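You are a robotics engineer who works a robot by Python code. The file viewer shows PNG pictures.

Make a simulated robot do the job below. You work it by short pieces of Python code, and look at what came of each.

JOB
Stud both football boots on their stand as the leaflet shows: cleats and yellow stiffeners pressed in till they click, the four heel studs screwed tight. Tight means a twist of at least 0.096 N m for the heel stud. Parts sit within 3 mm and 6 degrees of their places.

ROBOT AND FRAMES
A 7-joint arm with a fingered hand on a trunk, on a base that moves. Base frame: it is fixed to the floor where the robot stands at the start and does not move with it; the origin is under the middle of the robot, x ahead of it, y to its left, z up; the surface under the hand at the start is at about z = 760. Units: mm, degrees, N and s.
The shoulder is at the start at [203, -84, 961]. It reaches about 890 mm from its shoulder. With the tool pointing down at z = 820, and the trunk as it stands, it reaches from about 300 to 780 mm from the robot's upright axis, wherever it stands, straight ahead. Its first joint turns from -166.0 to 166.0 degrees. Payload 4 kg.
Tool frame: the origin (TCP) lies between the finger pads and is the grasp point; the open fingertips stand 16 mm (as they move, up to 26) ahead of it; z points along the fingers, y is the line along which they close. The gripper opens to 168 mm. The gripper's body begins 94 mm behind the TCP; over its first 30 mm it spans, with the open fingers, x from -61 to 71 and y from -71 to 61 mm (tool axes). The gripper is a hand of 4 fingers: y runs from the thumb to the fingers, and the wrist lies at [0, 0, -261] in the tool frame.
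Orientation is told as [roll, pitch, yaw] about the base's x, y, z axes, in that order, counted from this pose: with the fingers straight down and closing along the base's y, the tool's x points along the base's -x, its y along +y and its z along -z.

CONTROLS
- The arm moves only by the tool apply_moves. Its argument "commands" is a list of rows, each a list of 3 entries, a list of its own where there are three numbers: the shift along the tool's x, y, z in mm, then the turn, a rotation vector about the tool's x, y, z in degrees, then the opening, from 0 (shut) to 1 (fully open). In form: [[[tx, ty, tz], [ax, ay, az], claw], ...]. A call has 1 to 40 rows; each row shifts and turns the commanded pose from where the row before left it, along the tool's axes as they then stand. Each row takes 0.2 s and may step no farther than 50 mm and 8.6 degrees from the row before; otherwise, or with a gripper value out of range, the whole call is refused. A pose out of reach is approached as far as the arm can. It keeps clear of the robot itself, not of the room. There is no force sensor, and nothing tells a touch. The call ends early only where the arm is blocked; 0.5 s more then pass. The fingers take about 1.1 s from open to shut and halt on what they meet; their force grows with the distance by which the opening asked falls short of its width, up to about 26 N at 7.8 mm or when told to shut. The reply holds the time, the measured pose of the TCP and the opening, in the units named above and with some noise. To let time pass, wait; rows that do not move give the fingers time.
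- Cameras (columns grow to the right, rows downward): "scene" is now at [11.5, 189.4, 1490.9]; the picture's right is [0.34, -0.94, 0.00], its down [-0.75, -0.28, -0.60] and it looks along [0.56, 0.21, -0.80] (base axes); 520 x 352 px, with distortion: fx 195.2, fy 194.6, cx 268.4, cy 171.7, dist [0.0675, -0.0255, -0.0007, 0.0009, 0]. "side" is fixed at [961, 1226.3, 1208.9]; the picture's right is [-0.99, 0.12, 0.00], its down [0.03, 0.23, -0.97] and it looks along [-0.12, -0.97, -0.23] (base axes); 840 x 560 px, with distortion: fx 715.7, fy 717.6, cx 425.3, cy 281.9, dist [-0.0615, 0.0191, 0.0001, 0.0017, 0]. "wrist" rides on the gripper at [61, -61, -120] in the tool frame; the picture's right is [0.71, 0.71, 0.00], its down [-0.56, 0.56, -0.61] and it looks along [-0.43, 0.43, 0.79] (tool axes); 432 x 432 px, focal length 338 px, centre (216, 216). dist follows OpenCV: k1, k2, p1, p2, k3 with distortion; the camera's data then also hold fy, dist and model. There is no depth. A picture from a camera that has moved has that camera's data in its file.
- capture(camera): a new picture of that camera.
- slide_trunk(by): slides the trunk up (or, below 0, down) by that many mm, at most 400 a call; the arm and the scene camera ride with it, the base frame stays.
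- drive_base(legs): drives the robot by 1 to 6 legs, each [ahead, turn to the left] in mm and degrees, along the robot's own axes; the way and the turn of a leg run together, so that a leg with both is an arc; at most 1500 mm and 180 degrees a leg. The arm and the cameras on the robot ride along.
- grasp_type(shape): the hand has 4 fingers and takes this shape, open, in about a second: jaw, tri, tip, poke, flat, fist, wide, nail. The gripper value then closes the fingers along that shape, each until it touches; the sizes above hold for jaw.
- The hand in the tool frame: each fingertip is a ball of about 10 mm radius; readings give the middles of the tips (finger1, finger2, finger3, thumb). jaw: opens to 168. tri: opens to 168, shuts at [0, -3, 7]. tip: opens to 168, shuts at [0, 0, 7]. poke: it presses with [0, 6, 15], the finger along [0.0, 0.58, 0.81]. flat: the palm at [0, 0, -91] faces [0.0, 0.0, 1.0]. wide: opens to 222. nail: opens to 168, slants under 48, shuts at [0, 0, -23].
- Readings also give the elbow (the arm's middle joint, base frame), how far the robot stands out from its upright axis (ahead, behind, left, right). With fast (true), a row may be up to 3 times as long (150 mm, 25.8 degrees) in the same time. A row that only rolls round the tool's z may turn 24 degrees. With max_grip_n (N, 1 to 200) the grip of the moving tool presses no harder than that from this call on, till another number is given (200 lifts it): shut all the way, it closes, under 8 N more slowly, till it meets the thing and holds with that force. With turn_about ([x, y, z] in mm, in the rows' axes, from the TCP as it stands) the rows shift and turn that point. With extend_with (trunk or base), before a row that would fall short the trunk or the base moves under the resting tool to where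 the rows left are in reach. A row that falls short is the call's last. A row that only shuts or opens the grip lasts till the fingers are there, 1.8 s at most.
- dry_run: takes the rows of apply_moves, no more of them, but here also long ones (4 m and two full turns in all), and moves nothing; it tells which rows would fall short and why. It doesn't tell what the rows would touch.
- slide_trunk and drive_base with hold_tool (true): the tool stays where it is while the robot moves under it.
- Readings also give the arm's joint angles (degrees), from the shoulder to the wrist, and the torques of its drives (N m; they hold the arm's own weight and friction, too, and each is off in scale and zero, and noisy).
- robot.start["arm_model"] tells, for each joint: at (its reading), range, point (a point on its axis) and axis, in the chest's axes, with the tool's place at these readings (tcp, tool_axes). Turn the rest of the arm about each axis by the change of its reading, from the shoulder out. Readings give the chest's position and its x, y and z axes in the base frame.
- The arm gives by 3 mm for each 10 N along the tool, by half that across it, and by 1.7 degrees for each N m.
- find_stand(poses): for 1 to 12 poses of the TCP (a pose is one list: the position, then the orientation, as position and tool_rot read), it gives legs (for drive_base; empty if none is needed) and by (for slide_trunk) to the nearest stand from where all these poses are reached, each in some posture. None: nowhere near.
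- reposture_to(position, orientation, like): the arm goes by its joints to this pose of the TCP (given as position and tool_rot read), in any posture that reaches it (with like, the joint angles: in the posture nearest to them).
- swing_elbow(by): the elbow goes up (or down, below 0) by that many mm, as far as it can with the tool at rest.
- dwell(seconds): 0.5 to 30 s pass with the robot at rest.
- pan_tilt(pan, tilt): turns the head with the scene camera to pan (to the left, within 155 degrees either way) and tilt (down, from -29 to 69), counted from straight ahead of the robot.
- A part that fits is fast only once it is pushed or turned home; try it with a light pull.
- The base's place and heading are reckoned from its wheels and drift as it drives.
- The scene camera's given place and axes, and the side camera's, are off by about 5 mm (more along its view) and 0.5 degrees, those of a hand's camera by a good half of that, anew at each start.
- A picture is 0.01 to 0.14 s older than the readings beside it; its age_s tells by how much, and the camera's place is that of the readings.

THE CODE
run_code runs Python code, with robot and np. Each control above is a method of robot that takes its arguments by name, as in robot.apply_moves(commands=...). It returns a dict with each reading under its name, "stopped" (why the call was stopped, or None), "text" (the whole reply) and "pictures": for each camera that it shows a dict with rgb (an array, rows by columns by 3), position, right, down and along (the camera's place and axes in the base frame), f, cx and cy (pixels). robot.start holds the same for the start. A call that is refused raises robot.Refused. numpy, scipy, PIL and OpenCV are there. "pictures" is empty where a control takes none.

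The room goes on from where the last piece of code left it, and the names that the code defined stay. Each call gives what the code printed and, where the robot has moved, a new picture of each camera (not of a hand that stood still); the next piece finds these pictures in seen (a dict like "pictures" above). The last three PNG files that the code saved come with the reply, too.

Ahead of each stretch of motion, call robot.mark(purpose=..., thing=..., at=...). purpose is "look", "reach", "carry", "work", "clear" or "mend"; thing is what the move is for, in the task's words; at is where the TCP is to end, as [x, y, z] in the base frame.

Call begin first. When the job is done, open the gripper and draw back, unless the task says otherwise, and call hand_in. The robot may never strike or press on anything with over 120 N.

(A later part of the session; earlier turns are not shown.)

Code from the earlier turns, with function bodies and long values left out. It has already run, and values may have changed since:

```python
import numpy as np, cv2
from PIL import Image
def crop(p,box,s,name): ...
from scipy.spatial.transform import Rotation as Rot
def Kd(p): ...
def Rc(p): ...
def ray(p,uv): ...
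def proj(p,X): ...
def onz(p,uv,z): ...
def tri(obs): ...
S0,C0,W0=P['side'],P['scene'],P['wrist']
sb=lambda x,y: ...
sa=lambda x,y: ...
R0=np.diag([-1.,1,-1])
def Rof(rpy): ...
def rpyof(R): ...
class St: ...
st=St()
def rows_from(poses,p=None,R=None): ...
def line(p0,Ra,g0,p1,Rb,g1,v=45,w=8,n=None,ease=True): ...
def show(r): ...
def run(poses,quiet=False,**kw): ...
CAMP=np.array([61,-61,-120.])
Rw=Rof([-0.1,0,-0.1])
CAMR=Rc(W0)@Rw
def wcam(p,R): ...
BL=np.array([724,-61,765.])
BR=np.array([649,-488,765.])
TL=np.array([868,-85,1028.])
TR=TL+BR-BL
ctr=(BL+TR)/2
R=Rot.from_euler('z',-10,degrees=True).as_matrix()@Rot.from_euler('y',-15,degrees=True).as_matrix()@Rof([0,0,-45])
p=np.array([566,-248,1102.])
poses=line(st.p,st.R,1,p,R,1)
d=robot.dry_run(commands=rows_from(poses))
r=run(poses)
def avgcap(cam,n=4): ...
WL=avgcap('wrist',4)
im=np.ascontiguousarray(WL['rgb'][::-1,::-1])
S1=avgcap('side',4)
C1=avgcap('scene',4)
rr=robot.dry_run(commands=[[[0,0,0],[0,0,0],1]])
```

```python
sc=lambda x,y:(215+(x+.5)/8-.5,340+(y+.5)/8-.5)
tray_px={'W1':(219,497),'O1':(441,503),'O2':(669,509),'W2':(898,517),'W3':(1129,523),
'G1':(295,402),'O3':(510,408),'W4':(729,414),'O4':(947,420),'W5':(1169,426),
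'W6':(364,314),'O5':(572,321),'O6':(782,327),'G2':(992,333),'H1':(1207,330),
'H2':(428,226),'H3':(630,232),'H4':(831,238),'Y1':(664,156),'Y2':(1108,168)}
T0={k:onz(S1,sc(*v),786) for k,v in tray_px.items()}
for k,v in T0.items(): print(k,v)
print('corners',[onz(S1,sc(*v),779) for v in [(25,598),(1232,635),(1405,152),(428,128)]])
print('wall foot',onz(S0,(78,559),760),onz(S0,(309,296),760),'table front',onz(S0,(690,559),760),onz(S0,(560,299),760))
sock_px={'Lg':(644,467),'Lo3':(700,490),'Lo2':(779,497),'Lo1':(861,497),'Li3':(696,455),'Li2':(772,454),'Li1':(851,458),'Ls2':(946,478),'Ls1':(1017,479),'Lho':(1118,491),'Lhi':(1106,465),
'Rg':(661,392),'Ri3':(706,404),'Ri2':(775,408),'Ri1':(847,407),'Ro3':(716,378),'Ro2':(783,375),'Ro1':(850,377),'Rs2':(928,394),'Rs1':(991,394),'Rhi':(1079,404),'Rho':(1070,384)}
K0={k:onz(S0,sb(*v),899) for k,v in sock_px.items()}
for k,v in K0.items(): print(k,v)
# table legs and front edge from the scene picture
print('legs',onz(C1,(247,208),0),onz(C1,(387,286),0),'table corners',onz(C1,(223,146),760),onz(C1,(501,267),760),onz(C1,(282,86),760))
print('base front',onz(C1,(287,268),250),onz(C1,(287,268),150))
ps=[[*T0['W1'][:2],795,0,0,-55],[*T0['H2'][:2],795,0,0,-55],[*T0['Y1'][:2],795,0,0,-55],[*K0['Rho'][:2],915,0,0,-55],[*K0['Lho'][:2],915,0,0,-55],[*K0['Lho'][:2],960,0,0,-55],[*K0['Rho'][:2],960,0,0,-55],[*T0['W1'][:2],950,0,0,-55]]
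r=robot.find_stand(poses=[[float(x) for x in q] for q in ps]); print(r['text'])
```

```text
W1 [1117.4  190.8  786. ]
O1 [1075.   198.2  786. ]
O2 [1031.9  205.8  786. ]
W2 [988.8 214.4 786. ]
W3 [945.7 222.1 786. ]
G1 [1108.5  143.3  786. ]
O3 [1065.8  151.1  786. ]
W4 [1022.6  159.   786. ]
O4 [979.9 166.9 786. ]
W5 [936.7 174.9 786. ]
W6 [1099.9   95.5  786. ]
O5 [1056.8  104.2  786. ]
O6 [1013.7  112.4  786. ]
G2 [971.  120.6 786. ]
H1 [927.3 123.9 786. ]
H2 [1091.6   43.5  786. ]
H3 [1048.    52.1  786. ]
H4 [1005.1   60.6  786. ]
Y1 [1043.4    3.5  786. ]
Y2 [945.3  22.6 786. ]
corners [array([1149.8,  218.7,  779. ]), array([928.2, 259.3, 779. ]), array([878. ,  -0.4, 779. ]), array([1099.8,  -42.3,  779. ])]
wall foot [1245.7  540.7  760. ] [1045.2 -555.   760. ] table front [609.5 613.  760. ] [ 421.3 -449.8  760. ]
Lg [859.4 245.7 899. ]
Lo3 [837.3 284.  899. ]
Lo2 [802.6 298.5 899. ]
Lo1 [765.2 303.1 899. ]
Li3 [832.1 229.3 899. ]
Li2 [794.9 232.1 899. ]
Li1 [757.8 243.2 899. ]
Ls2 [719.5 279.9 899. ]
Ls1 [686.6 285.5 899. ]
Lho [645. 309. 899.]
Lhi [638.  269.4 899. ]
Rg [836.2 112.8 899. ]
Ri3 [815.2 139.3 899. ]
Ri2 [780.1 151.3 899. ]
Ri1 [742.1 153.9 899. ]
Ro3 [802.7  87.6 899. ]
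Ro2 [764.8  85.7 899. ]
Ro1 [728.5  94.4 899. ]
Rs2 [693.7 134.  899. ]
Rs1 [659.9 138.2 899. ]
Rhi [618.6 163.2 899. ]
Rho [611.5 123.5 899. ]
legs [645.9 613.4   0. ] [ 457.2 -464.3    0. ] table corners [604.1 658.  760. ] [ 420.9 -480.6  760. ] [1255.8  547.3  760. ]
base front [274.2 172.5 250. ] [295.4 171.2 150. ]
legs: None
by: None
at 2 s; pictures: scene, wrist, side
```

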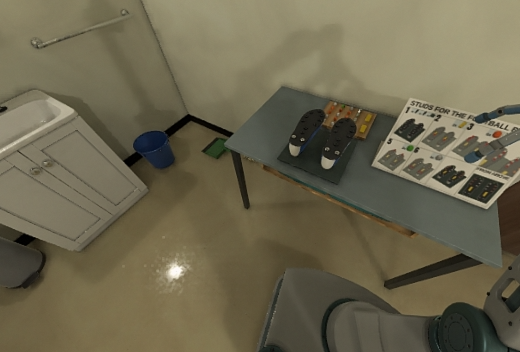

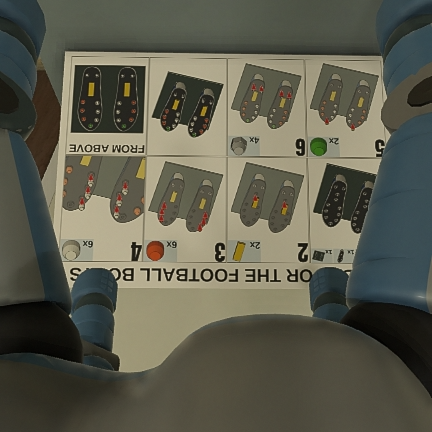

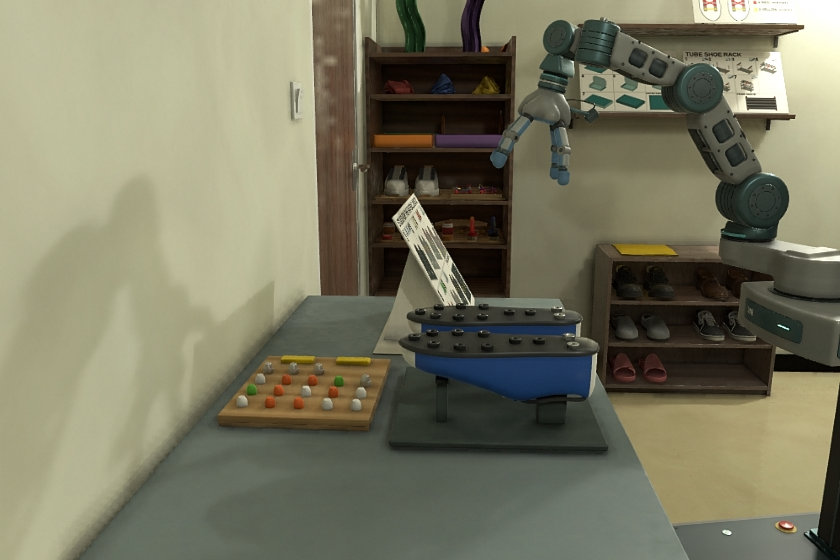

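```python
from scipy.optimize import least_squares
AM=robot.start['arm_model']
qa=np.array(AM['at']);PT=np.array(AM['point']);AX=np.array(AM['axis']);AX/=np.linalg.norm(AX,axis=1)[:,None];RG=np.array(AM['range'])
def fk(q,full=False):
    R=np.eye(3);t=np.zeros(3);pts=[]
    for i in range(7):
        pts.append(R@PT[i]+t)
        Ri=Rot.from_rotvec(AX[i]*np.radians(q[i]-qa[i])).as_matrix()
        t=t+R@(PT[i]-Ri@PT[i]);R=R@Ri
    p=R@np.array(AM['tcp'])+t;Q=R@np.array(AM['tool_axes']).T
    return (p,Q,np.array(pts)) if full else (p,Q)
p,Q=fk(st.last['joint angles']);print(p+st.last['chest position'],rpyof(Q))
def ik(p,R,q0,q1=None):
    def f(q):
        a,B=fk(q);e=[*(a-p),*(Rot.from_matrix(R.T@B).as_rotvec()*300)]
        e+=list((q-q0)*0.002)
        if q1 is not None: e.append((q[0]-q1)*.5)
        return e
    s=least_squares(f,np.clip(q0,RG[:,0]+1,RG[:,1]-1),bounds=(RG[:,0],RG[:,1]))
    return s.x,np.linalg.norm(s.fun[:6])
TH=np.radians(-10.2);U=np.array([np.cos(TH),np.sin(TH),0]);V=np.array([-np.sin(TH),np.cos(TH),0])
uv=lambda X:np.array([X@U,X@V,X[2]])
print({k:uv(v).round().tolist() for k,v in {**T0,**K0}.items()})
for cz in (1105,1040):
  for (x,y,z) in [(760,0,795),(780,0,795),(790,0,795),(770,80,795),(770,80,880),(770,80,950),(270,-95,915),(270,95,915),(270,-95,960),(270,95,960),(240,-95,915),(270,-50,915),(270,50,915)]:
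    out=[]
    for q1 in ([None] if x>500 else [30,60,90,110]):
        q,e=ik(np.array([x,y,z-cz]),Rof([0,0,-45]),np.array([q1 or 5,-(q1 or 5)*1.2,30,60,0,90,-40.]),q1)
        out.append((q.round().astype(int).tolist(),round(e,1)))
    print(cz,(x,y,z),out)
```

```text
[ 566.9 -245.8 1102.3] [ 10.5 -10.6 -56. ]
{'W1': [1066.0, 386.0, 786.0], 'O1': [1023.0, 385.0, 786.0], 'O2': [979.0, 385.0, 786.0], 'W2': [935.0, 386.0, 786.0], 'W3': [891.0, 386.0, 786.0], 'G1': [1066.0, 337.0, 786.0], 'O3': [1022.0, 337.0, 786.0], 'W4': [978.0, 338.0, 786.0], 'O4': [935.0, 338.0, 786.0], 'W5': [891.0, 338.0, 786.0], 'W6': [1066.0, 289.0, 786.0], 'O5': [1022.0, 290.0, 786.0], 'O6': [978.0, 290.0, 786.0], 'G2': [934.0, 291.0, 786.0], 'H1': [891.0, 286.0, 786.0], 'H2': [1067.0, 236.0, 786.0], 'H3': [1022.0, 237.0, 786.0], 'H4': [978.0, 238.0, 786.0], 'Y1': [1026.0, 188.0, 786.0], 'Y2': [926.0, 190.0, 786.0], 'Lg': [802.0, 394.0, 899.0], 'Lo3': [774.0, 428.0, 899.0], 'Lo2': [737.0, 436.0, 899.0], 'Lo1': [699.0, 434.0, 899.0], 'Li3': [778.0, 373.0, 899.0], 'Li2': [741.0, 369.0, 899.0], 'Li1': [703.0, 374.0, 899.0], 'Ls2': [659.0, 403.0, 899.0], 'Ls1': [625.0, 403.0, 899.0], 'Lho': [580.0, 418.0, 899.0], 'Lhi': [580.0, 378.0, 899.0], 'Rg': [803.0, 259.0, 899.0], 'Ri3': [778.0, 281.0, 899.0], 'Ri2': [741.0, 287.0, 899.0], 'Ri1': [703.0, 283.0, 899.0], 'Ro3': [774.0, 228.0, 899.0], 'Ro2': [737.0, 220.0, 899.0], 'Ro1': [700.0, 222.0, 899.0], 'Rs2': [659.0, 255.0, 899.0], 'Rs1': [625.0, 253.0, 899.0], 'Rhi': [580.0, 270.0, 899.0], 'Rho': [580.0, 230.0, 899.0]}
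1105 (760, 0, 795) [([3, -4, 73, 43, 0, 64, -44], np.float64(0.0))]
1105 (780, 0, 795) [([0, 0, 87, 15, 0, 77, -45], np.float64(2.1))]
1105 (790, 0, 795) [([0, 0, 87, 15, 0, 77, -45], np.float64(9.7))]
1105 (770, 80, 795) [([-5, -2, 82, 26, 0, 72, -38], np.float64(0.0))]
1105 (770, 80, 880) [([-4, -3, 72, 28, 0, 80, -38], np.float64(0.0))]
1105 (770, 80, 950) [([-6, 0, 71, 15, 0, 93, -39], np.float64(4.0))]
1105 (270, -95, 915) [([84, -104, -8, 147, 0, 42, -25], np.float64(6.6)), ([86, -105, -8, 147, 0, 41, -25], np.float64(3.2)), ([90, -109, -6, 145, 0, 41, -26], np.float64(0.0)), ([110, -123, 4, 134, 0, 42, -32], np.float64(0.0))]
1105 (270, 95, 915) [([38, -106, -8, 147, 0, 41, 23], np.float64(1.0)), ([60, -122, 4, 134, 0, 42, 17], np.float64(0.0)), ([81, -135, 12, 123, 0, 45, 10], np.float64(1.1)), ([82, -135, 12, 123, -1, 45, 9], np.float64(3.2))]
1105 (270, -95, 960) [([77, -98, -21, 147, 0, 55, -24], np.float64(6.0)), ([79, -100, -20, 147, 0, 54, -24], np.float64(2.4)), ([90, -109, -14, 141, 0, 52, -26], np.float64(0.0)), ([110, -123, -2, 130, 0, 52, -32], np.float64(0.0))]
1105 (270, 95, 960) [([31, -101, -20, 147, 0, 53, 24], np.float64(0.2)), ([60, -122, -3, 131, 0, 52, 17], np.float64(0.0)), ([81, -135, 6, 120, 0, 54, 10], np.float64(1.1)), ([82, -135, 7, 119, -1, 54, 9], np.float64(3.3))]
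1105 (240, -95, 915) [([94, -114, -8, 147, 0, 42, -25], np.float64(8.2)), ([96, -115, -8, 147, 0, 41, -25], np.float64(4.6)), ([97, -116, -8, 147, 0, 41, -26], np.float64(1.0)), ([110, -124, -1, 140, 0, 41, -31], np.float64(0.0))]
1105 (270, -50, 915) [([139, -135, 57, 48, -84, 89, 35], np.float64(104.5)), ([79, -111, -8, 147, 0, 41, -13], np.float64(2.4)), ([90, -119, -2, 141, 0, 41, -16], np.float64(0.0)), ([110, -132, 7, 131, 0, 43, -23], np.float64(0.0))]
1105 (270, 50, 915) [([52, -111, -8, 147, 0, 41, 14], np.float64(2.8)), ([60, -117, -4, 143, 0, 41, 12], np.float64(0.0)), ([89, -135, 9, 128, 0, 44, 1], np.float64(0.2)), ([90, -135, 9, 127, -1, 44, 0], np.float64(2.5))]
1040 (760, 0, 795) [([4, -5, 65, 45, 0, 70, -44], np.float64(0.0))]
1040 (780, 0, 795) [([0, 0, 81, 15, 0, 84, -45], np.float64(0.6))]
1040 (790, 0, 795) [([0, 0, 81, 15, 0, 83, -45], np.float64(8.2))]
1040 (770, 80, 795) [([-4, -3, 73, 30, 0, 77, -38], np.float64(0.0))]
1040 (770, 80, 880) [([-6, 0, 72, 15, 0, 93, -39], np.float64(3.2))]
1040 (770, 80, 950) [([-6, 0, 65, 15, 0, 98, -39], np.float64(16.2))]
1040 (270, -95, 915) [([72, -94, -27, 147, 0, 61, -23], np.float64(5.6)), ([74, -96, -27, 147, 0, 60, -24], np.float64(1.9)), ([90, -109, -16, 139, 0, 57, -26], np.float64(0.0)), ([110, -123, -4, 128, 0, 56, -32], np.float64(0.0))]
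1040 (270, 95, 915) [([30, -100, -24, 145, 0, 59, 25], np.float64(0.0)), ([60, -122, -5, 129, 0, 56, 17], np.float64(0.0)), ([81, -135, 4, 118, 0, 58, 10], np.float64(1.1)), ([82, -135, 5, 117, -1, 58, 9], np.float64(3.4))]
1040 (270, -95, 960) [([57, -77, -44, 147, 0, 77, -25], np.float64(4.6)), ([60, -81, -42, 147, 0, 75, -24], np.float64(0.0)), ([90, -109, -20, 133, 0, 67, -26], np.float64(0.0)), ([110, -123, -8, 122, 0, 66, -32], np.float64(0.0))]
1040 (270, 95, 960) [([30, -100, -28, 139, 0, 69, 25], np.float64(0.0)), ([60, -122, -9, 123, 0, 66, 17], np.float64(0.0)), ([81, -135, 1, 113, 0, 67, 10], np.float64(1.2)), ([82, -135, 1, 112, -1, 67, 9], np.float64(3.6))]
1040 (240, -95, 915) [([81, -105, -27, 147, 0, 61, -21], np.float64(7.1)), ([83, -107, -27, 147, 0, 60, -22], np.float64(3.2)), ([90, -112, -23, 145, 0, 58, -23], np.float64(0.0)), ([110, -124, -11, 134, 0, 56, -31], np.float64(0.0))]
1040 (270, -50, 915) [([138, -135, 41, 60, -84, 89, 36], np.float64(80.1)), ([67, -103, -26, 147, 0, 60, -10], np.float64(1.0)), ([90, -119, -12, 135, 0, 56, -16], np.float64(0.0)), ([110, -132, -2, 125, 0, 57, -23], np.float64(0.0))]
1040 (270, 50, 915) [([40, -102, -27, 147, 0, 60, 17], np.float64(1.4)), ([60, -117, -14, 137, 0, 57, 12], np.float64(0.0)), ([89, -135, 1, 122, 0, 57, 1], np.float64(0.2)), ([90, -135, 1, 122, -1, 57, 1], np.float64(2.6))]
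at 2 s; pictures: none, as the robot has not moved
```

```python
for x,y in [(272,-90),(272,-50),(272,58),(272,98),(290,-50),(300,-50)]:
  for yaw in (-45,):
    poses=[(np.array([450,0,1000.]),Rof([0,0,yaw]),.15),(np.array([x,y,960.]),Rof([0,0,yaw]),.15),(np.array([x,y,915.]),Rof([0,0,yaw]),.15)]
    print(x,y,yaw,robot.dry_run(commands=rows_from(poses))['text'][:400],'\n')
for keys,ks in [(['W1','H2'],['Rho','Lho']),(['H2'],['Rho','Lho','Rhi','Lhi']),(['W1','H2'],['Rs1','Ls1'])]:
    ps=[[*T0[k][:2],795,0,0,-55] for k in keys]+[[*K0[k][:2],915,0,0,-55] for k in ks]
    print(robot.find_stand(poses=[[float(x) for x in q] for q in ps])['text'])
```

```text
272 -90 -45 every row is in reach
fingertips at the last pose, as now bent (base frame): [[206.0, -24.0, 908.0], [338.0, -24.0, 908.0], [338.0, -156.0, 908.0], [206.0, -156.0, 908.0]] 

272 -50 -45 every row is in reach
fingertips at the last pose, as now bent (base frame): [[206.0, 16.0, 908.0], [338.0, 16.0, 908.0], [338.0, -116.0, 908.0], [206.0, -116.0, 908.0]] 

272 58 -45 every row is in reach
fingertips at the last pose, as now bent (base frame): [[206.0, 124.0, 908.0], [338.0, 124.0, 908.0], [338.0, -8.0, 908.0], [206.0, -8.0, 908.0]] 

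272 98 -45 every row is in reach
fingertips at the last pose, as now bent (base frame): [[206.0, 164.0, 908.0], [337.0, 164.0, 908.0], [338.0, 32.0, 908.0], [206.0, 32.0, 908.0]] 

290 -50 -45 every row is in reach
fingertips at the last pose, as now bent (base frame): [[224.0, 16.0, 908.0], [356.0, 16.0, 908.0], [356.0, -116.0, 908.0], [224.0, -116.0, 908.0]] 

300 -50 -45 every row is in reach
fingertips at the last pose, as now bent (base frame): [[234.0, 16.0, 908.0], [366.0, 16.0, 908.0], [366.0, -116.0, 908.0], [234.0, -116.0, 908.0]] 

legs: [[0.0, 39.8], [585.8, 0.0], [0.0, -9.8]]
by: 0.0
legs: [[0.0, -9.5], [456.2, 0.0], [0.0, 39.5]]
by: 0.0
legs: [[0.0, 39.8], [585.8, 0.0], [0.0, -9.8]]
by: 0.0
at 2 s; pictures: scene, wrist, side
```

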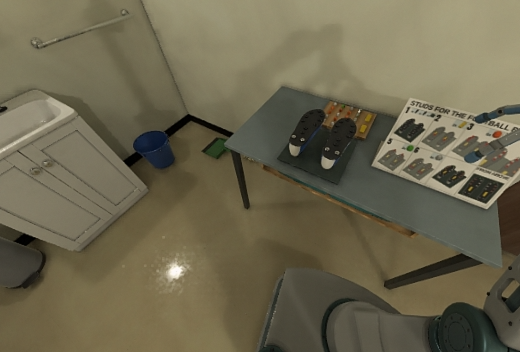

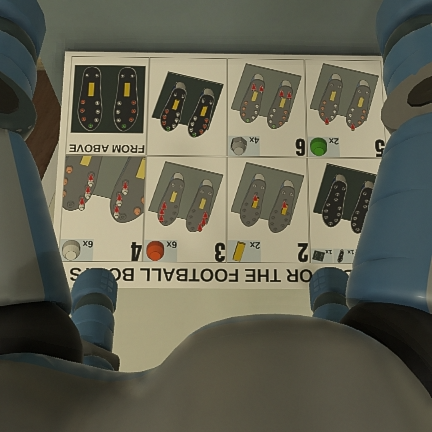

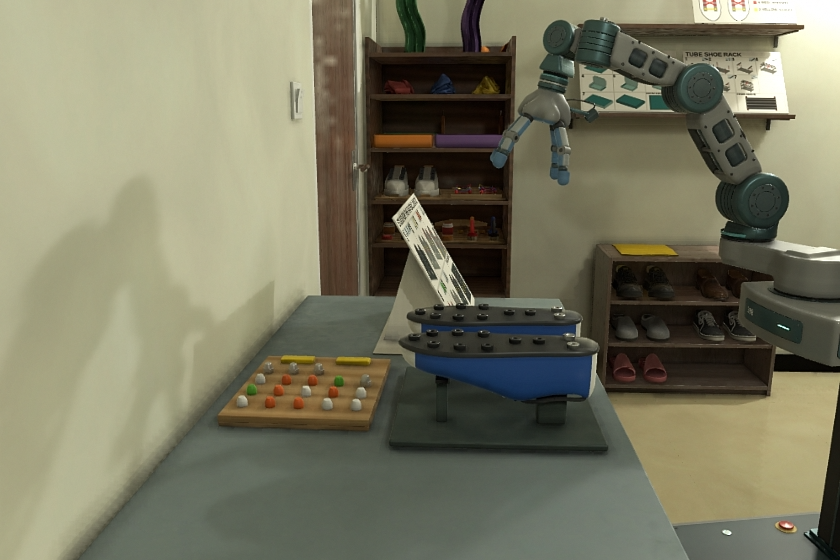

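```python
crop(C1,(150,70,330,220),6,'a.png')
crop(S1,(480,10,660,200),6,'b.png')
w=wcam(st.p,st.R); print(w['position'],WL['position'],np.degrees(Rot.from_matrix(Rc(WL)@Rc(w).T).as_rotvec()).round(2).tolist())
for i in range(5):
    c=robot.capture(camera='wrist'); print(c['pictures']['wrist']['position'],c['pictures']['wrist']['along'].tolist(),list(c.keys()))
```

```text
[ 453.4 -228.1 1195.6] [ 455.9 -225.6 1196.7] [-0.13, 0.22, 0.15]
[ 455.9 -225.6 1196.7] [0.7838, -0.1414, -0.6048] ['stopped', 'text', 'taken', 'pictures']
[ 455.9 -225.6 1196.7] [0.7838, -0.1414, -0.6048] ['stopped', 'text', 'taken', 'pictures']
[ 455.9 -225.6 1196.7] [0.7838, -0.1414, -0.6048] ['stopped', 'text', 'taken', 'pictures']
[ 455.9 -225.6 1196.7] [0.7838, -0.1414, -0.6048] ['stopped', 'text', 'taken', 'pictures']
[ 455.9 -225.6 1196.7] [0.7838, -0.1414, -0.6048] ['stopped', 'text', 'taken', 'pictures']
at 2 s; pictures: a.png, b.png
```

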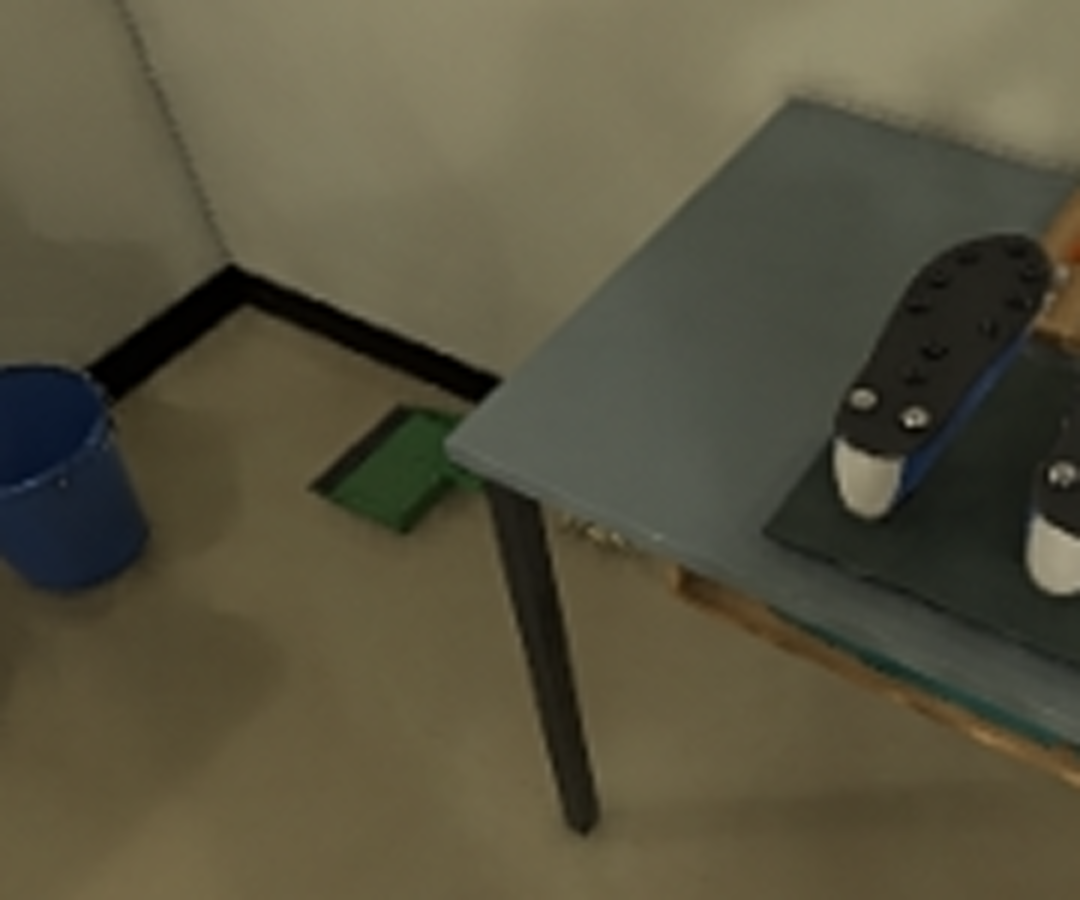

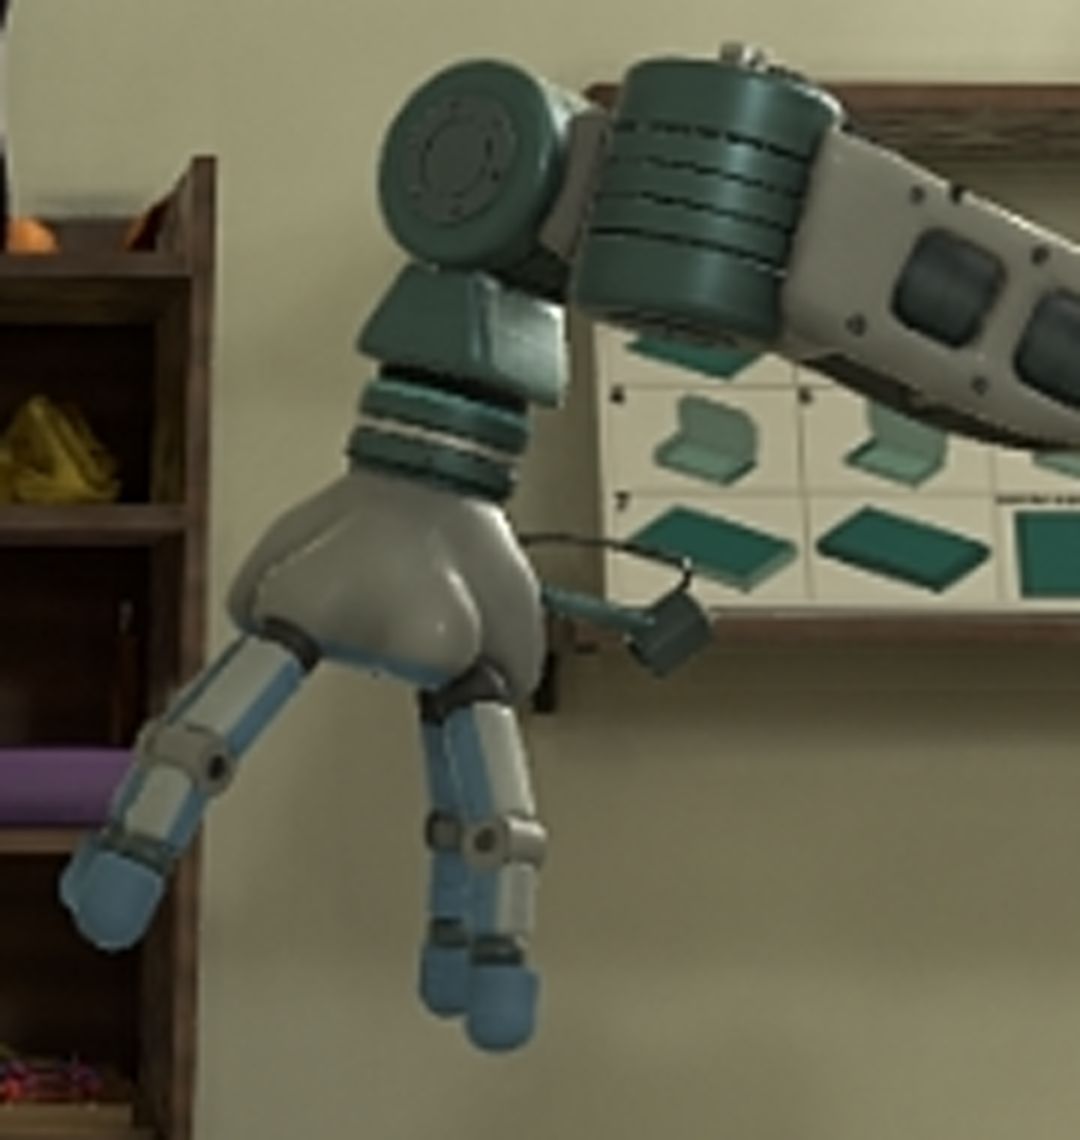

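```python
print('wall',[uv(onz(C1,(150+x/6,70+y/6),0)) for x,y in [(245,305),(470,402)]])
tgt=315*U+318*V
x0,y0,h0=st.last['robot x, y, heading']
def arcs(legs,x=x0,y=y0,h=h0):
    h=np.radians(h)
    for L,a in legs:
        a=np.radians(a); x+=L/a*(np.sin(h+a)-np.sin(h)); y+=-L/a*(np.cos(h+a)-np.cos(h)); h+=a
    return np.array([x,y,np.degrees(h)])
s=least_squares(lambda z:[*(arcs([[z[0],z[2]],[z[1],-z[2]-10.2-h0]])[:2]-tgt[:2]),(z[0]-z[1])*.01],[240,240,70])
legs=[[float(s.x[0]),float(s.x[2])],[float(s.x[1]),float(-s.x[2]-10.2-h0)]];print(legs,arcs(legs),tgt)
p=np.array([340,0,1030.]);R=Rof([0,0,-45])
poses=line(st.p,st.R,1,p,R,1)
print(robot.dry_run(commands=rows_from(poses))['text'])
end=arcs(legs); hand=end[:2]+340*U[:2]
robot.mark(purpose='reach',thing='yellow stiffener',at=[float(hand[0]),float(hand[1]),1090])
r=run(poses)
r=robot.slide_trunk(by=60); print(r['text'])
r=robot.drive_base(legs=legs); print(r['text']); st.last=r
```

```text
wall [array([1132. , 1918.8,    0. ]), array([1136.9, 1378.5,    0. ])]
[[242.14423701082904, 74.72359107712657], [242.14423701082904, -84.92359107712657]] [366.3 257.2 -10.2] [366.3 257.2   0. ]
every row is in reach
fingertips at the last pose, as now bent (base frame): [[274.0, 66.0, 1023.0], [406.0, 66.0, 1023.0], [406.0, -66.0, 1023.0], [274.0, -66.0, 1023.0]]
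t 6.2 pos [339.1, -0.9, 1028.7] rot [-0.2, -0.2, -44.9] gap 167.7 stop None | cmd [ 340.    0. 1030.] [  0.   0. -45.]
  q [57.1, -93.8, -19.7, 118.6, 1.3, 81.3, -9.6] tq [0.41, 0.37, -3.59, -7.05, 0.08, 0.03, 0.05] chest z 1038.7
time_s: 7.6
position: [338.9, -1.6, 1090.1]
tool_rot: [-0.1, -0.1, -45.0]
finger_gap: 167.7
shape: jaw
fingertips: [[92.3, -0.5, 6.7], [-0.5, 93.3, 6.9], [-92.8, 0.2, 6.9], [0.4, -93.1, 6.7]]
joint angles: [56.5, -92.6, -20.1, 118.9, -0.1, 81.4, -8.8]
joint torques: [0.05, 0.44, -3.83, -7.13, -0.07, 0.13, 0.04]
elbow: [105.7, -168.8, 1356.6]
trunk travel left (down, up): [-585.0, 5.0]
robot x, y, heading: [0.7, 2.7, 0.0]
stands out: [419.0, 255.0, 267.0, 267.0]
chest position: [0.3, 0.3, 1099.4]
chest axes: [[1.0, 0.0, 0.0], [0.0, 1.0, 0.0], [0.0, 0.0, 1.0]]
head pan, tilt: [20.2, 53.0]
time_s: 14.8
position: [700.7, 167.3, 1089.2]
tool_rot: [-0.1, 0.0, -57.8]
finger_gap: 167.7
shape: jaw
fingertips: [[92.3, -0.5, 6.7], [-0.5, 93.3, 6.9], [-92.8, 0.2, 6.9], [0.4, -93.1, 6.7]]
joint angles: [56.4, -92.6, -20.1, 118.9, -0.2, 81.3, -8.6]
joint torques: [-0.35, -0.09, -3.59, -6.61, 0.08, 0.02, 0.0]
elbow: [436.7, 53.3, 1359.3]
trunk travel left (down, up): [-584.0, 6.0]
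robot x, y, heading: [374.0, 241.3, -12.9]
stands out: [420.0, 256.0, 267.0, 267.0]
chest position: [372.4, 244.3, 1098.7]
chest axes: [[0.975, -0.2222, 0.0], [0.2222, 0.975, -0.0001], [0.0, 0.0001, 1.0]]
head pan, tilt: [20.2, 53.0]
cut short: leg 2
at 15 s; pictures: scene, wrist, side
```

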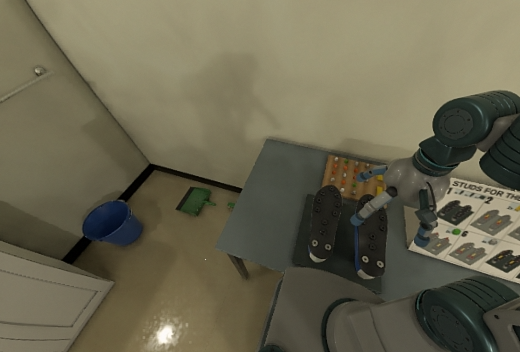

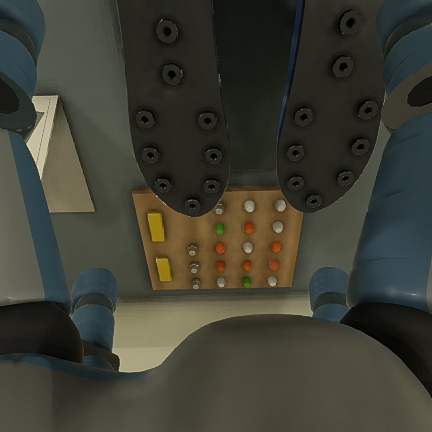

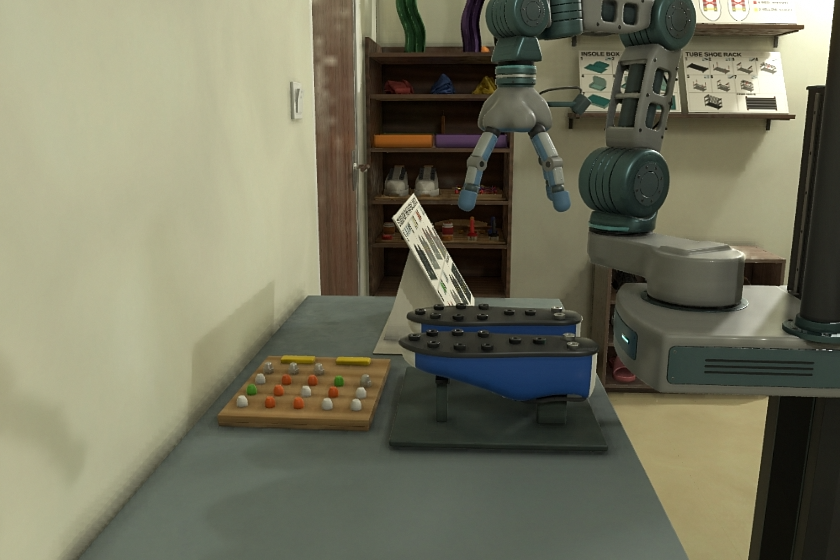

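```python
print({k:v for k,v in r.items() if k not in('text','pictures')})
S2=avgcap('side',4); C2=avgcap('scene',4); W1=avgcap('wrist',4)
dd=np.abs(S2['rgb'].astype(int)-S1['rgb'].astype(int)).max(2)
Image.fromarray(np.clip(dd*4,0,255).astype(np.uint8)).save('a.png')
crop(C2,(200,130,520,352),4,'b.png')
crop(W1,(100,0,400,310),4,'c.png')
```

```text
{'stopped': None, 'time_s': 14.8, 'position': [700.7, 167.3, 1089.2], 'tool_rot': [-0.1, 0.0, -57.8], 'finger_gap': 167.7, 'shape': 'jaw', 'fingertips': [[92.3, -0.5, 6.7], [-0.5, 93.3, 6.9], [-92.8, 0.2, 6.9], [0.4, -93.1, 6.7]], 'joint angles': [56.4, -92.6, -20.1, 118.9, -0.2, 81.3, -8.6], 'joint torques': [-0.35, -0.09, -3.59, -6.61, 0.08, 0.02, 0.0], 'elbow': [436.7, 53.3, 1359.3], 'trunk travel left (down, up)': [-584.0, 6.0], 'robot x, y, heading': [374.0, 241.3, -12.9], 'stands out': [420.0, 256.0, 267.0, 267.0], 'chest position': [372.4, 244.3, 1098.7], 'chest axes': [[0.975, -0.2222, 0.0], [0.2222, 0.975, -0.0001], [0.0, 0.0001, 1.0]], 'head pan, tilt': [20.2, 53.0], 'cut short': 'leg 2'}
at 15 s; pictures: a.png, b.png, c.png
```

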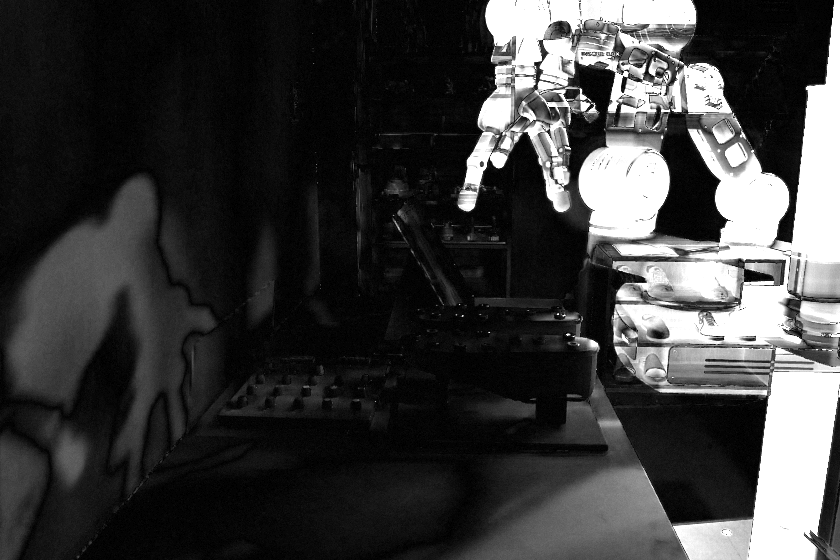

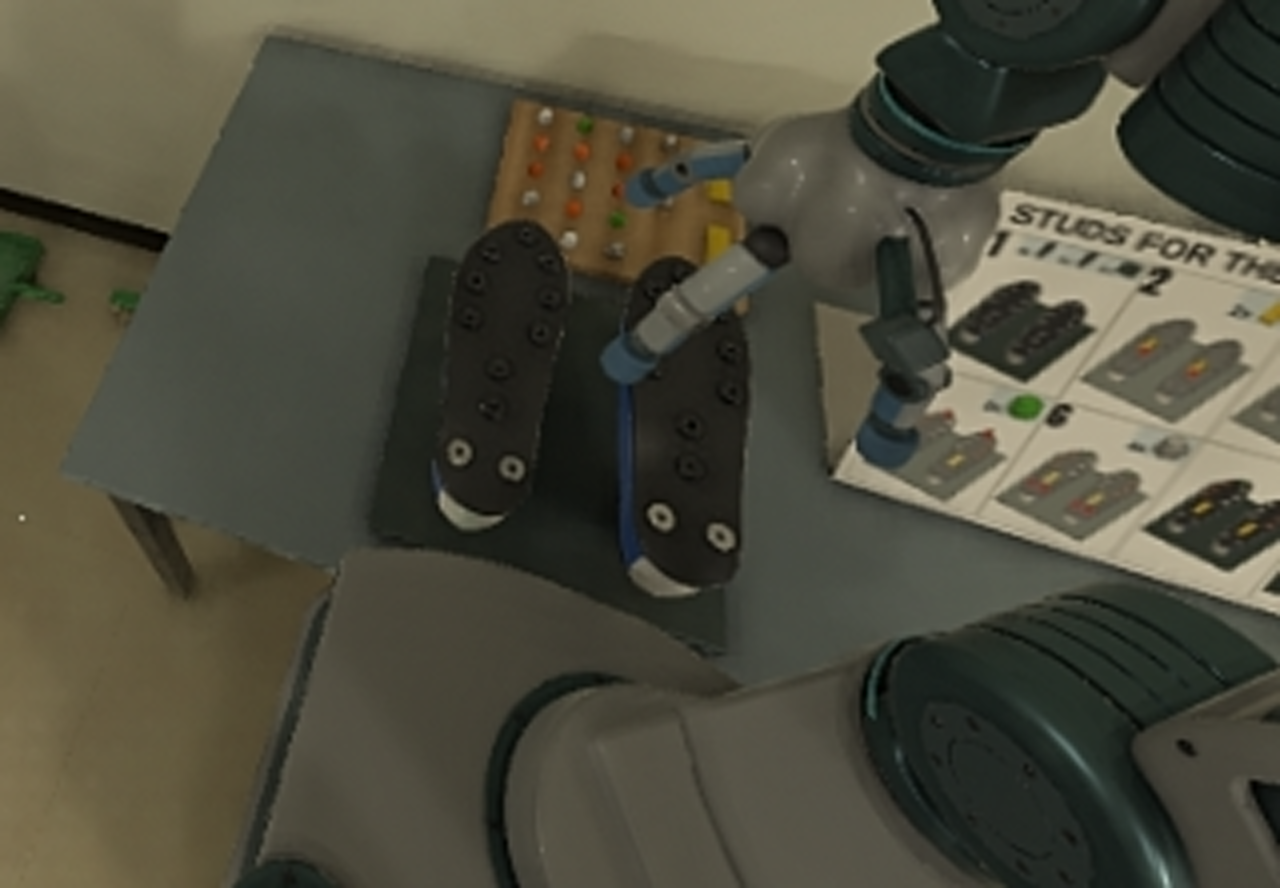

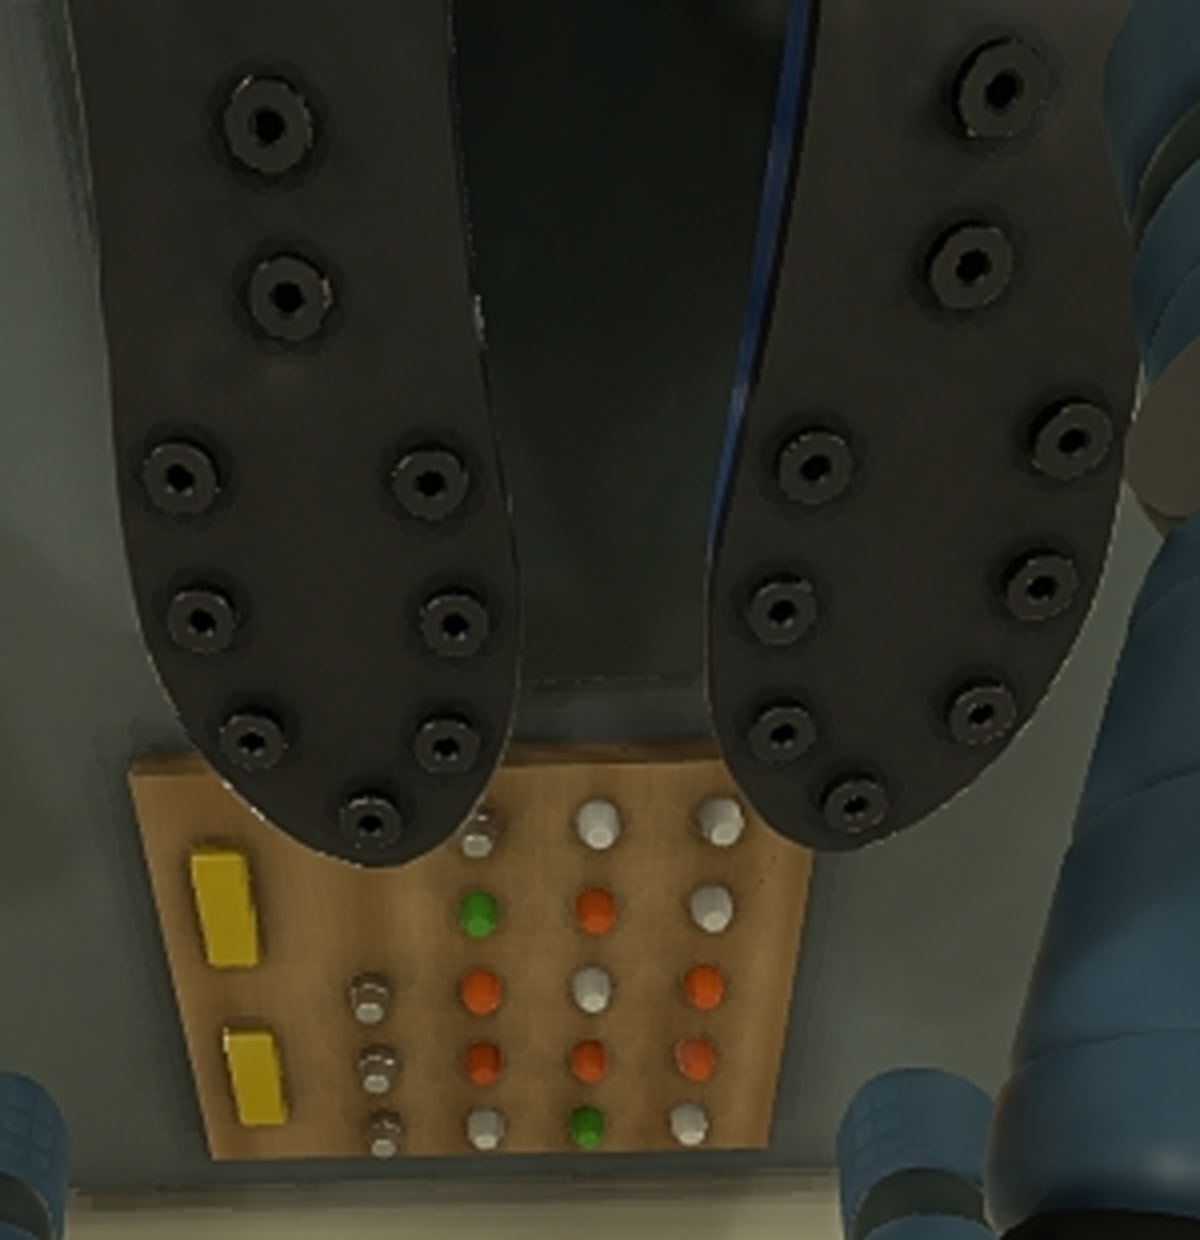

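```python
from scipy import ndimage as ndi
wc=lambda x,y:(100+(x+.5)/4-.5,(y+.5)/4-.5)
g1={'Rs1':(267,125),'Rs2':(288,297),'Ro1':(180,479),'Ro2':(201,622),'Ro3':(252,741),'Rg':(370,823),'Ri3':(445,747),'Ri2':(454,624),'Ri1':(430,483),
'Ls1':(1002,90),'Ls2':(971,266),'Li1':(815,467),'Li2':(781,612),'Li3':(782,734),'Lg':(855,805),'Lo3':(981,714),'Lo2':(1041,588),'Lo1':(1071,440)}
def gray(p): return p['rgb'].astype(np.float32).mean(2)
def patch(p,X,half,res=0.2,img=None,ax=None):
    a=np.arange(-half,half+1e-6,res); A,B=np.meshgrid(a,a)
    e1,e2=(np.array([1.,0,0]),np.array([0,1.,0])) if ax is None else ax
    pts=X+A.reshape(-1,1)*e1+B.reshape(-1,1)*e2
    q=proj(p,pts).astype(np.float32).reshape(len(a),len(a),2)
    return cv2.remap(gray(p) if img is None else img,q[...,0],q[...,1],cv2.INTER_CUBIC),A,B
def hole(p,X,search=2.5,rh=3.0,rin=4.6,rout=7.0):
    X=np.array(X,float); res=0.2
    im,A,B=patch(p,X,search+rout+.6,res)
    a=np.arange(-rout,rout+1e-6,res);a1,b1=np.meshgrid(a,a);rr=np.hypot(a1,b1)
    t=np.clip((rr-rh)/1.2+.5,0,1).astype(np.float32);m=(rr<=rout).astype(np.float32)
    t0=(t-(t*m).sum()/m.sum())*m
    c=cv2.matchTemplate(im,t0,cv2.TM_CCORR)
    s1=cv2.matchTemplate(im,m,cv2.TM_CCORR);s2=cv2.matchTemplate(im*im,m,cv2.TM_CCORR)
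    ncc=c/np.sqrt(np.maximum(s2-s1*s1/m.sum(),1e-3)*(t0*t0).sum())
    i,j=np.unravel_index(np.argmax(ncc),ncc.shape);di=dj=0
    if 0<i<ncc.shape[0]-1 and 0<j<ncc.shape[1]-1:
        di=.5*(ncc[i-1,j]-ncc[i+1,j])/(ncc[i-1,j]-2*ncc[i,j]+ncc[i+1,j]);dj=.5*(ncc[i,j-1]-ncc[i,j+1])/(ncc[i,j-1]-2*ncc[i,j]+ncc[i,j+1])
        sc_=ncc[i,j]
    else: sc_=0
    off=np.array([j+dj-(ncc.shape[1]-1)/2,i+di-(ncc.shape[0]-1)/2,0])*res
    return proj(p,X+off)[0],float(sc_)
K1={};obs1={}
for k,v in g1.items():
    px,s=hole(W1,onz(W1,wc(*v),899)); K1[k]=onz(W1,px,899); obs1[k]=px
    print(k,uv(K1[k]),round(s,2),uv(K1[k])-uv(K0[k]))
gt={'W3':(721,820),'W2':(712,906),'O2':(704,986),'O1':(695,1058),'W1':(688,1123),'W5':(598,823),'O4':(595,910),'W4':(592,989),'O3':(589,1060),'G1':(587,1125),'G2':(478,912),'O6':(481,991),'O5':(483,1062),'W6':(486,1127),'H4':(370,994),'H3':(378,1066),'H2':(385,1131),'Y2':(225,908),'Y1':(256,1077)}
T1={k:onz(W1,wc(*v),786) for k,v in gt.items()}
for k in T1: print(k,uv(T1[k]),uv(T1[k])-uv(T0[k]))
print('wall',uv(onz(W1,wc(500,1180),760)),uv(onz(W1,wc(500,1205),760)))
print('robot',uv(np.array([374,241.3,0])))
```

```text
Rs1 [622.4 250.4 899. ] 0.95 [-2.6 -2.5  0. ]
Rs2 [656.  249.9 899. ] 0.94 [-3.  -4.9  0. ]
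Ro1 [695.4 218.9 899. ] 0.91 [-4.9 -3.   0. ]
Ro2 [733.3 217.9 899. ] 0.9 [-4.2 -1.9  0. ]
Ro3 [770.2 225.4 899. ] 0.84 [-4.3 -2.9  0. ]
Rg [799.1 255.1 899. ] 0.87 [-3.9 -4.1  0. ]
Ri3 [774.2 278.1 899. ] 0.85 [-3.4 -3.3  0. ]
Ri2 [737.3 282.3 899. ] 0.88 [-3.7 -4.7  0. ]
Ri1 [699.7 278.6 899. ] 0.94 [-3.4 -4.3  0. ]
Ls1 [623.1 398.8 899. ] 0.94 [-2.1 -3.8  0. ]
Ls2 [656.4 398.8 899. ] 0.93 [-2.2 -4.1  0. ]
Li1 [700.2 369.9 899. ] 0.93 [-2.6 -3.7  0. ]
Li2 [737.5 365.6 899. ] 0.9 [-3.8 -3.6  0. ]
Li3 [774.3 369.5 899. ] 0.89 [-4.  -3.5  0. ]
Lg [799.3 392.2 899. ] 0.86 [-3.  -1.8  0. ]
Lo3 [770.7 422.1 899. ] 0.86 [-3.1 -5.7  0. ]
Lo2 [733.9 430.2 899. ] 0.91 [-3.1 -5.7  0. ]
Lo1 [696.5 429.3 899. ] 0.95 [-2.9 -4.5  0. ]
W3 [885.8 377.  786. ] [-5.6 -9.   0. ]
W2 [929.  376.3 786. ] [-6.2 -9.8  0. ]
O2 [973.3 375.7 786. ] [-5.8 -9.5  0. ]
O1 [1017.1  374.4  786. ] [ -5.9 -11.1   0. ]
W1 [1060.3  373.6  786. ] [ -5.7 -12.1   0. ]
W5 [885.1 329.5 786. ] [-5.9 -8.5  0. ]
O4 [928.9 328.8 786. ] [-5.9 -8.9  0. ]
W4 [972.9 328.  786. ] [-5.4 -9.5  0. ]
O3 [1016.2  327.1  786. ] [ -6.  -10.3   0. ]
G1 [1059.5  326.5  786. ] [ -6.1 -10.8   0. ]
G2 [927.8 281.1 786. ] [-6.5 -9.5  0. ]
O6 [971.9 280.6 786. ] [-6.  -9.6  0. ]
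O5 [1015.3  279.7  786. ] [ -6.4 -10.    0. ]
W6 [1058.8  279.4  786. ] [-6.8 -9.4  0. ]
H4 [971.4 232.9 786. ] [-7.  -4.7  0. ]
H3 [1015.7  232.5  786. ] [-6.6 -4.4  0. ]
H2 [1059.4  231.9  786. ] [-7.2 -4.2  0. ]
Y2 [920.9 178.2 786. ] [ -5.4 -11.4   0. ]
Y1 [1020.3  176.7  786. ] [ -6.  -11.5   0. ]
wall [1129.5  284.1  760. ] [1149.7  283.5  760. ]
robot [325.4 303.7   0. ]
at 15 s; pictures: none, as the robot has not moved
```

```python
xyz=lambda u,v,z:u*U+v*V+np.array([0,0,z])
st.p=np.array([700.7,167.3,1089.4]);st.R=Rof([0,0,-57.8]);st.g=1
views=[dict(p=W1,r=st.last,cmd=(st.p.copy(),st.R.copy()),name='W1')]
def snap(name,n=3):
    p=avgcap('wrist',n); views.append(dict(p=p,r=st.last,cmd=(st.p.copy(),st.R.copy()),name=name)); return p
YW=-145.6
B=xyz(830,235,985);Cc=xyz(921,178,865)
p1=line(st.p,st.R,1,B,Rof([0,0,-115]),.55); p2=line(B,Rof([0,0,-115]),.55,Cc,Rof([0,0,YW]),.32)
print(robot.dry_run(commands=rows_from(p1+p2))['text'])
robot.mark(purpose='reach',thing='yellow stiffener',at=xyz(921,178,797).tolist())
r=run(p1); W2=snap('W2'); print(r['fingertips'])
r=run(p2); W3=snap('W3'); print(r['fingertips'])
crop(W2,(0,0,432,432),2.5,'a.png');crop(W3,(0,0,432,432),2.5,'b.png')
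```

```text
every row is in reach
fingertips at the last pose, as now bent (base frame): [[1015.0, 65.0, 858.0], [991.0, -64.0, 858.0], [862.0, -40.0, 858.0], [886.0, 89.0, 858.0]]
t 17.1 pos [859.8, 84.5, 985.8] rot [-0.2, 0.1, -114.9] gap 92.7 stop None | cmd [858.5  84.3 985. ] [   0.    0. -115.]
  q [51.2, -64.2, 11.6, 106.6, -0.5, 61.9, 25.6] tq [0.78, -0.03, -10.3, -6.21, 0.06, -0.04, 0.01] chest z 1098.7
[[54.7, -0.1, 7.0], [-0.3, 55.3, 6.9], [-55.3, 0.1, 7.4], [0.5, -55.5, 7.4]]
t 18.6 pos [940.5, 12.5, 863.1] rot [-0.3, -0.1, -145.9] gap 51.7 stop None | cmd [938.   12.1 865. ] [   0.     0.  -145.6]
  q [47.1, -49.8, 38.9, 91.3, -0.2, 50.0, 45.9] tq [0.61, -0.05, -14.61, -5.55, 0.04, -0.05, 0.01] chest z 1100.7
[[26.4, 0.6, 3.1], [1.0, 26.6, 3.3], [-25.8, -0.4, 2.7], [0.6, -30.8, 4.5]]
at 19 s; pictures: scene, wrist, side, a.png, b.png
```

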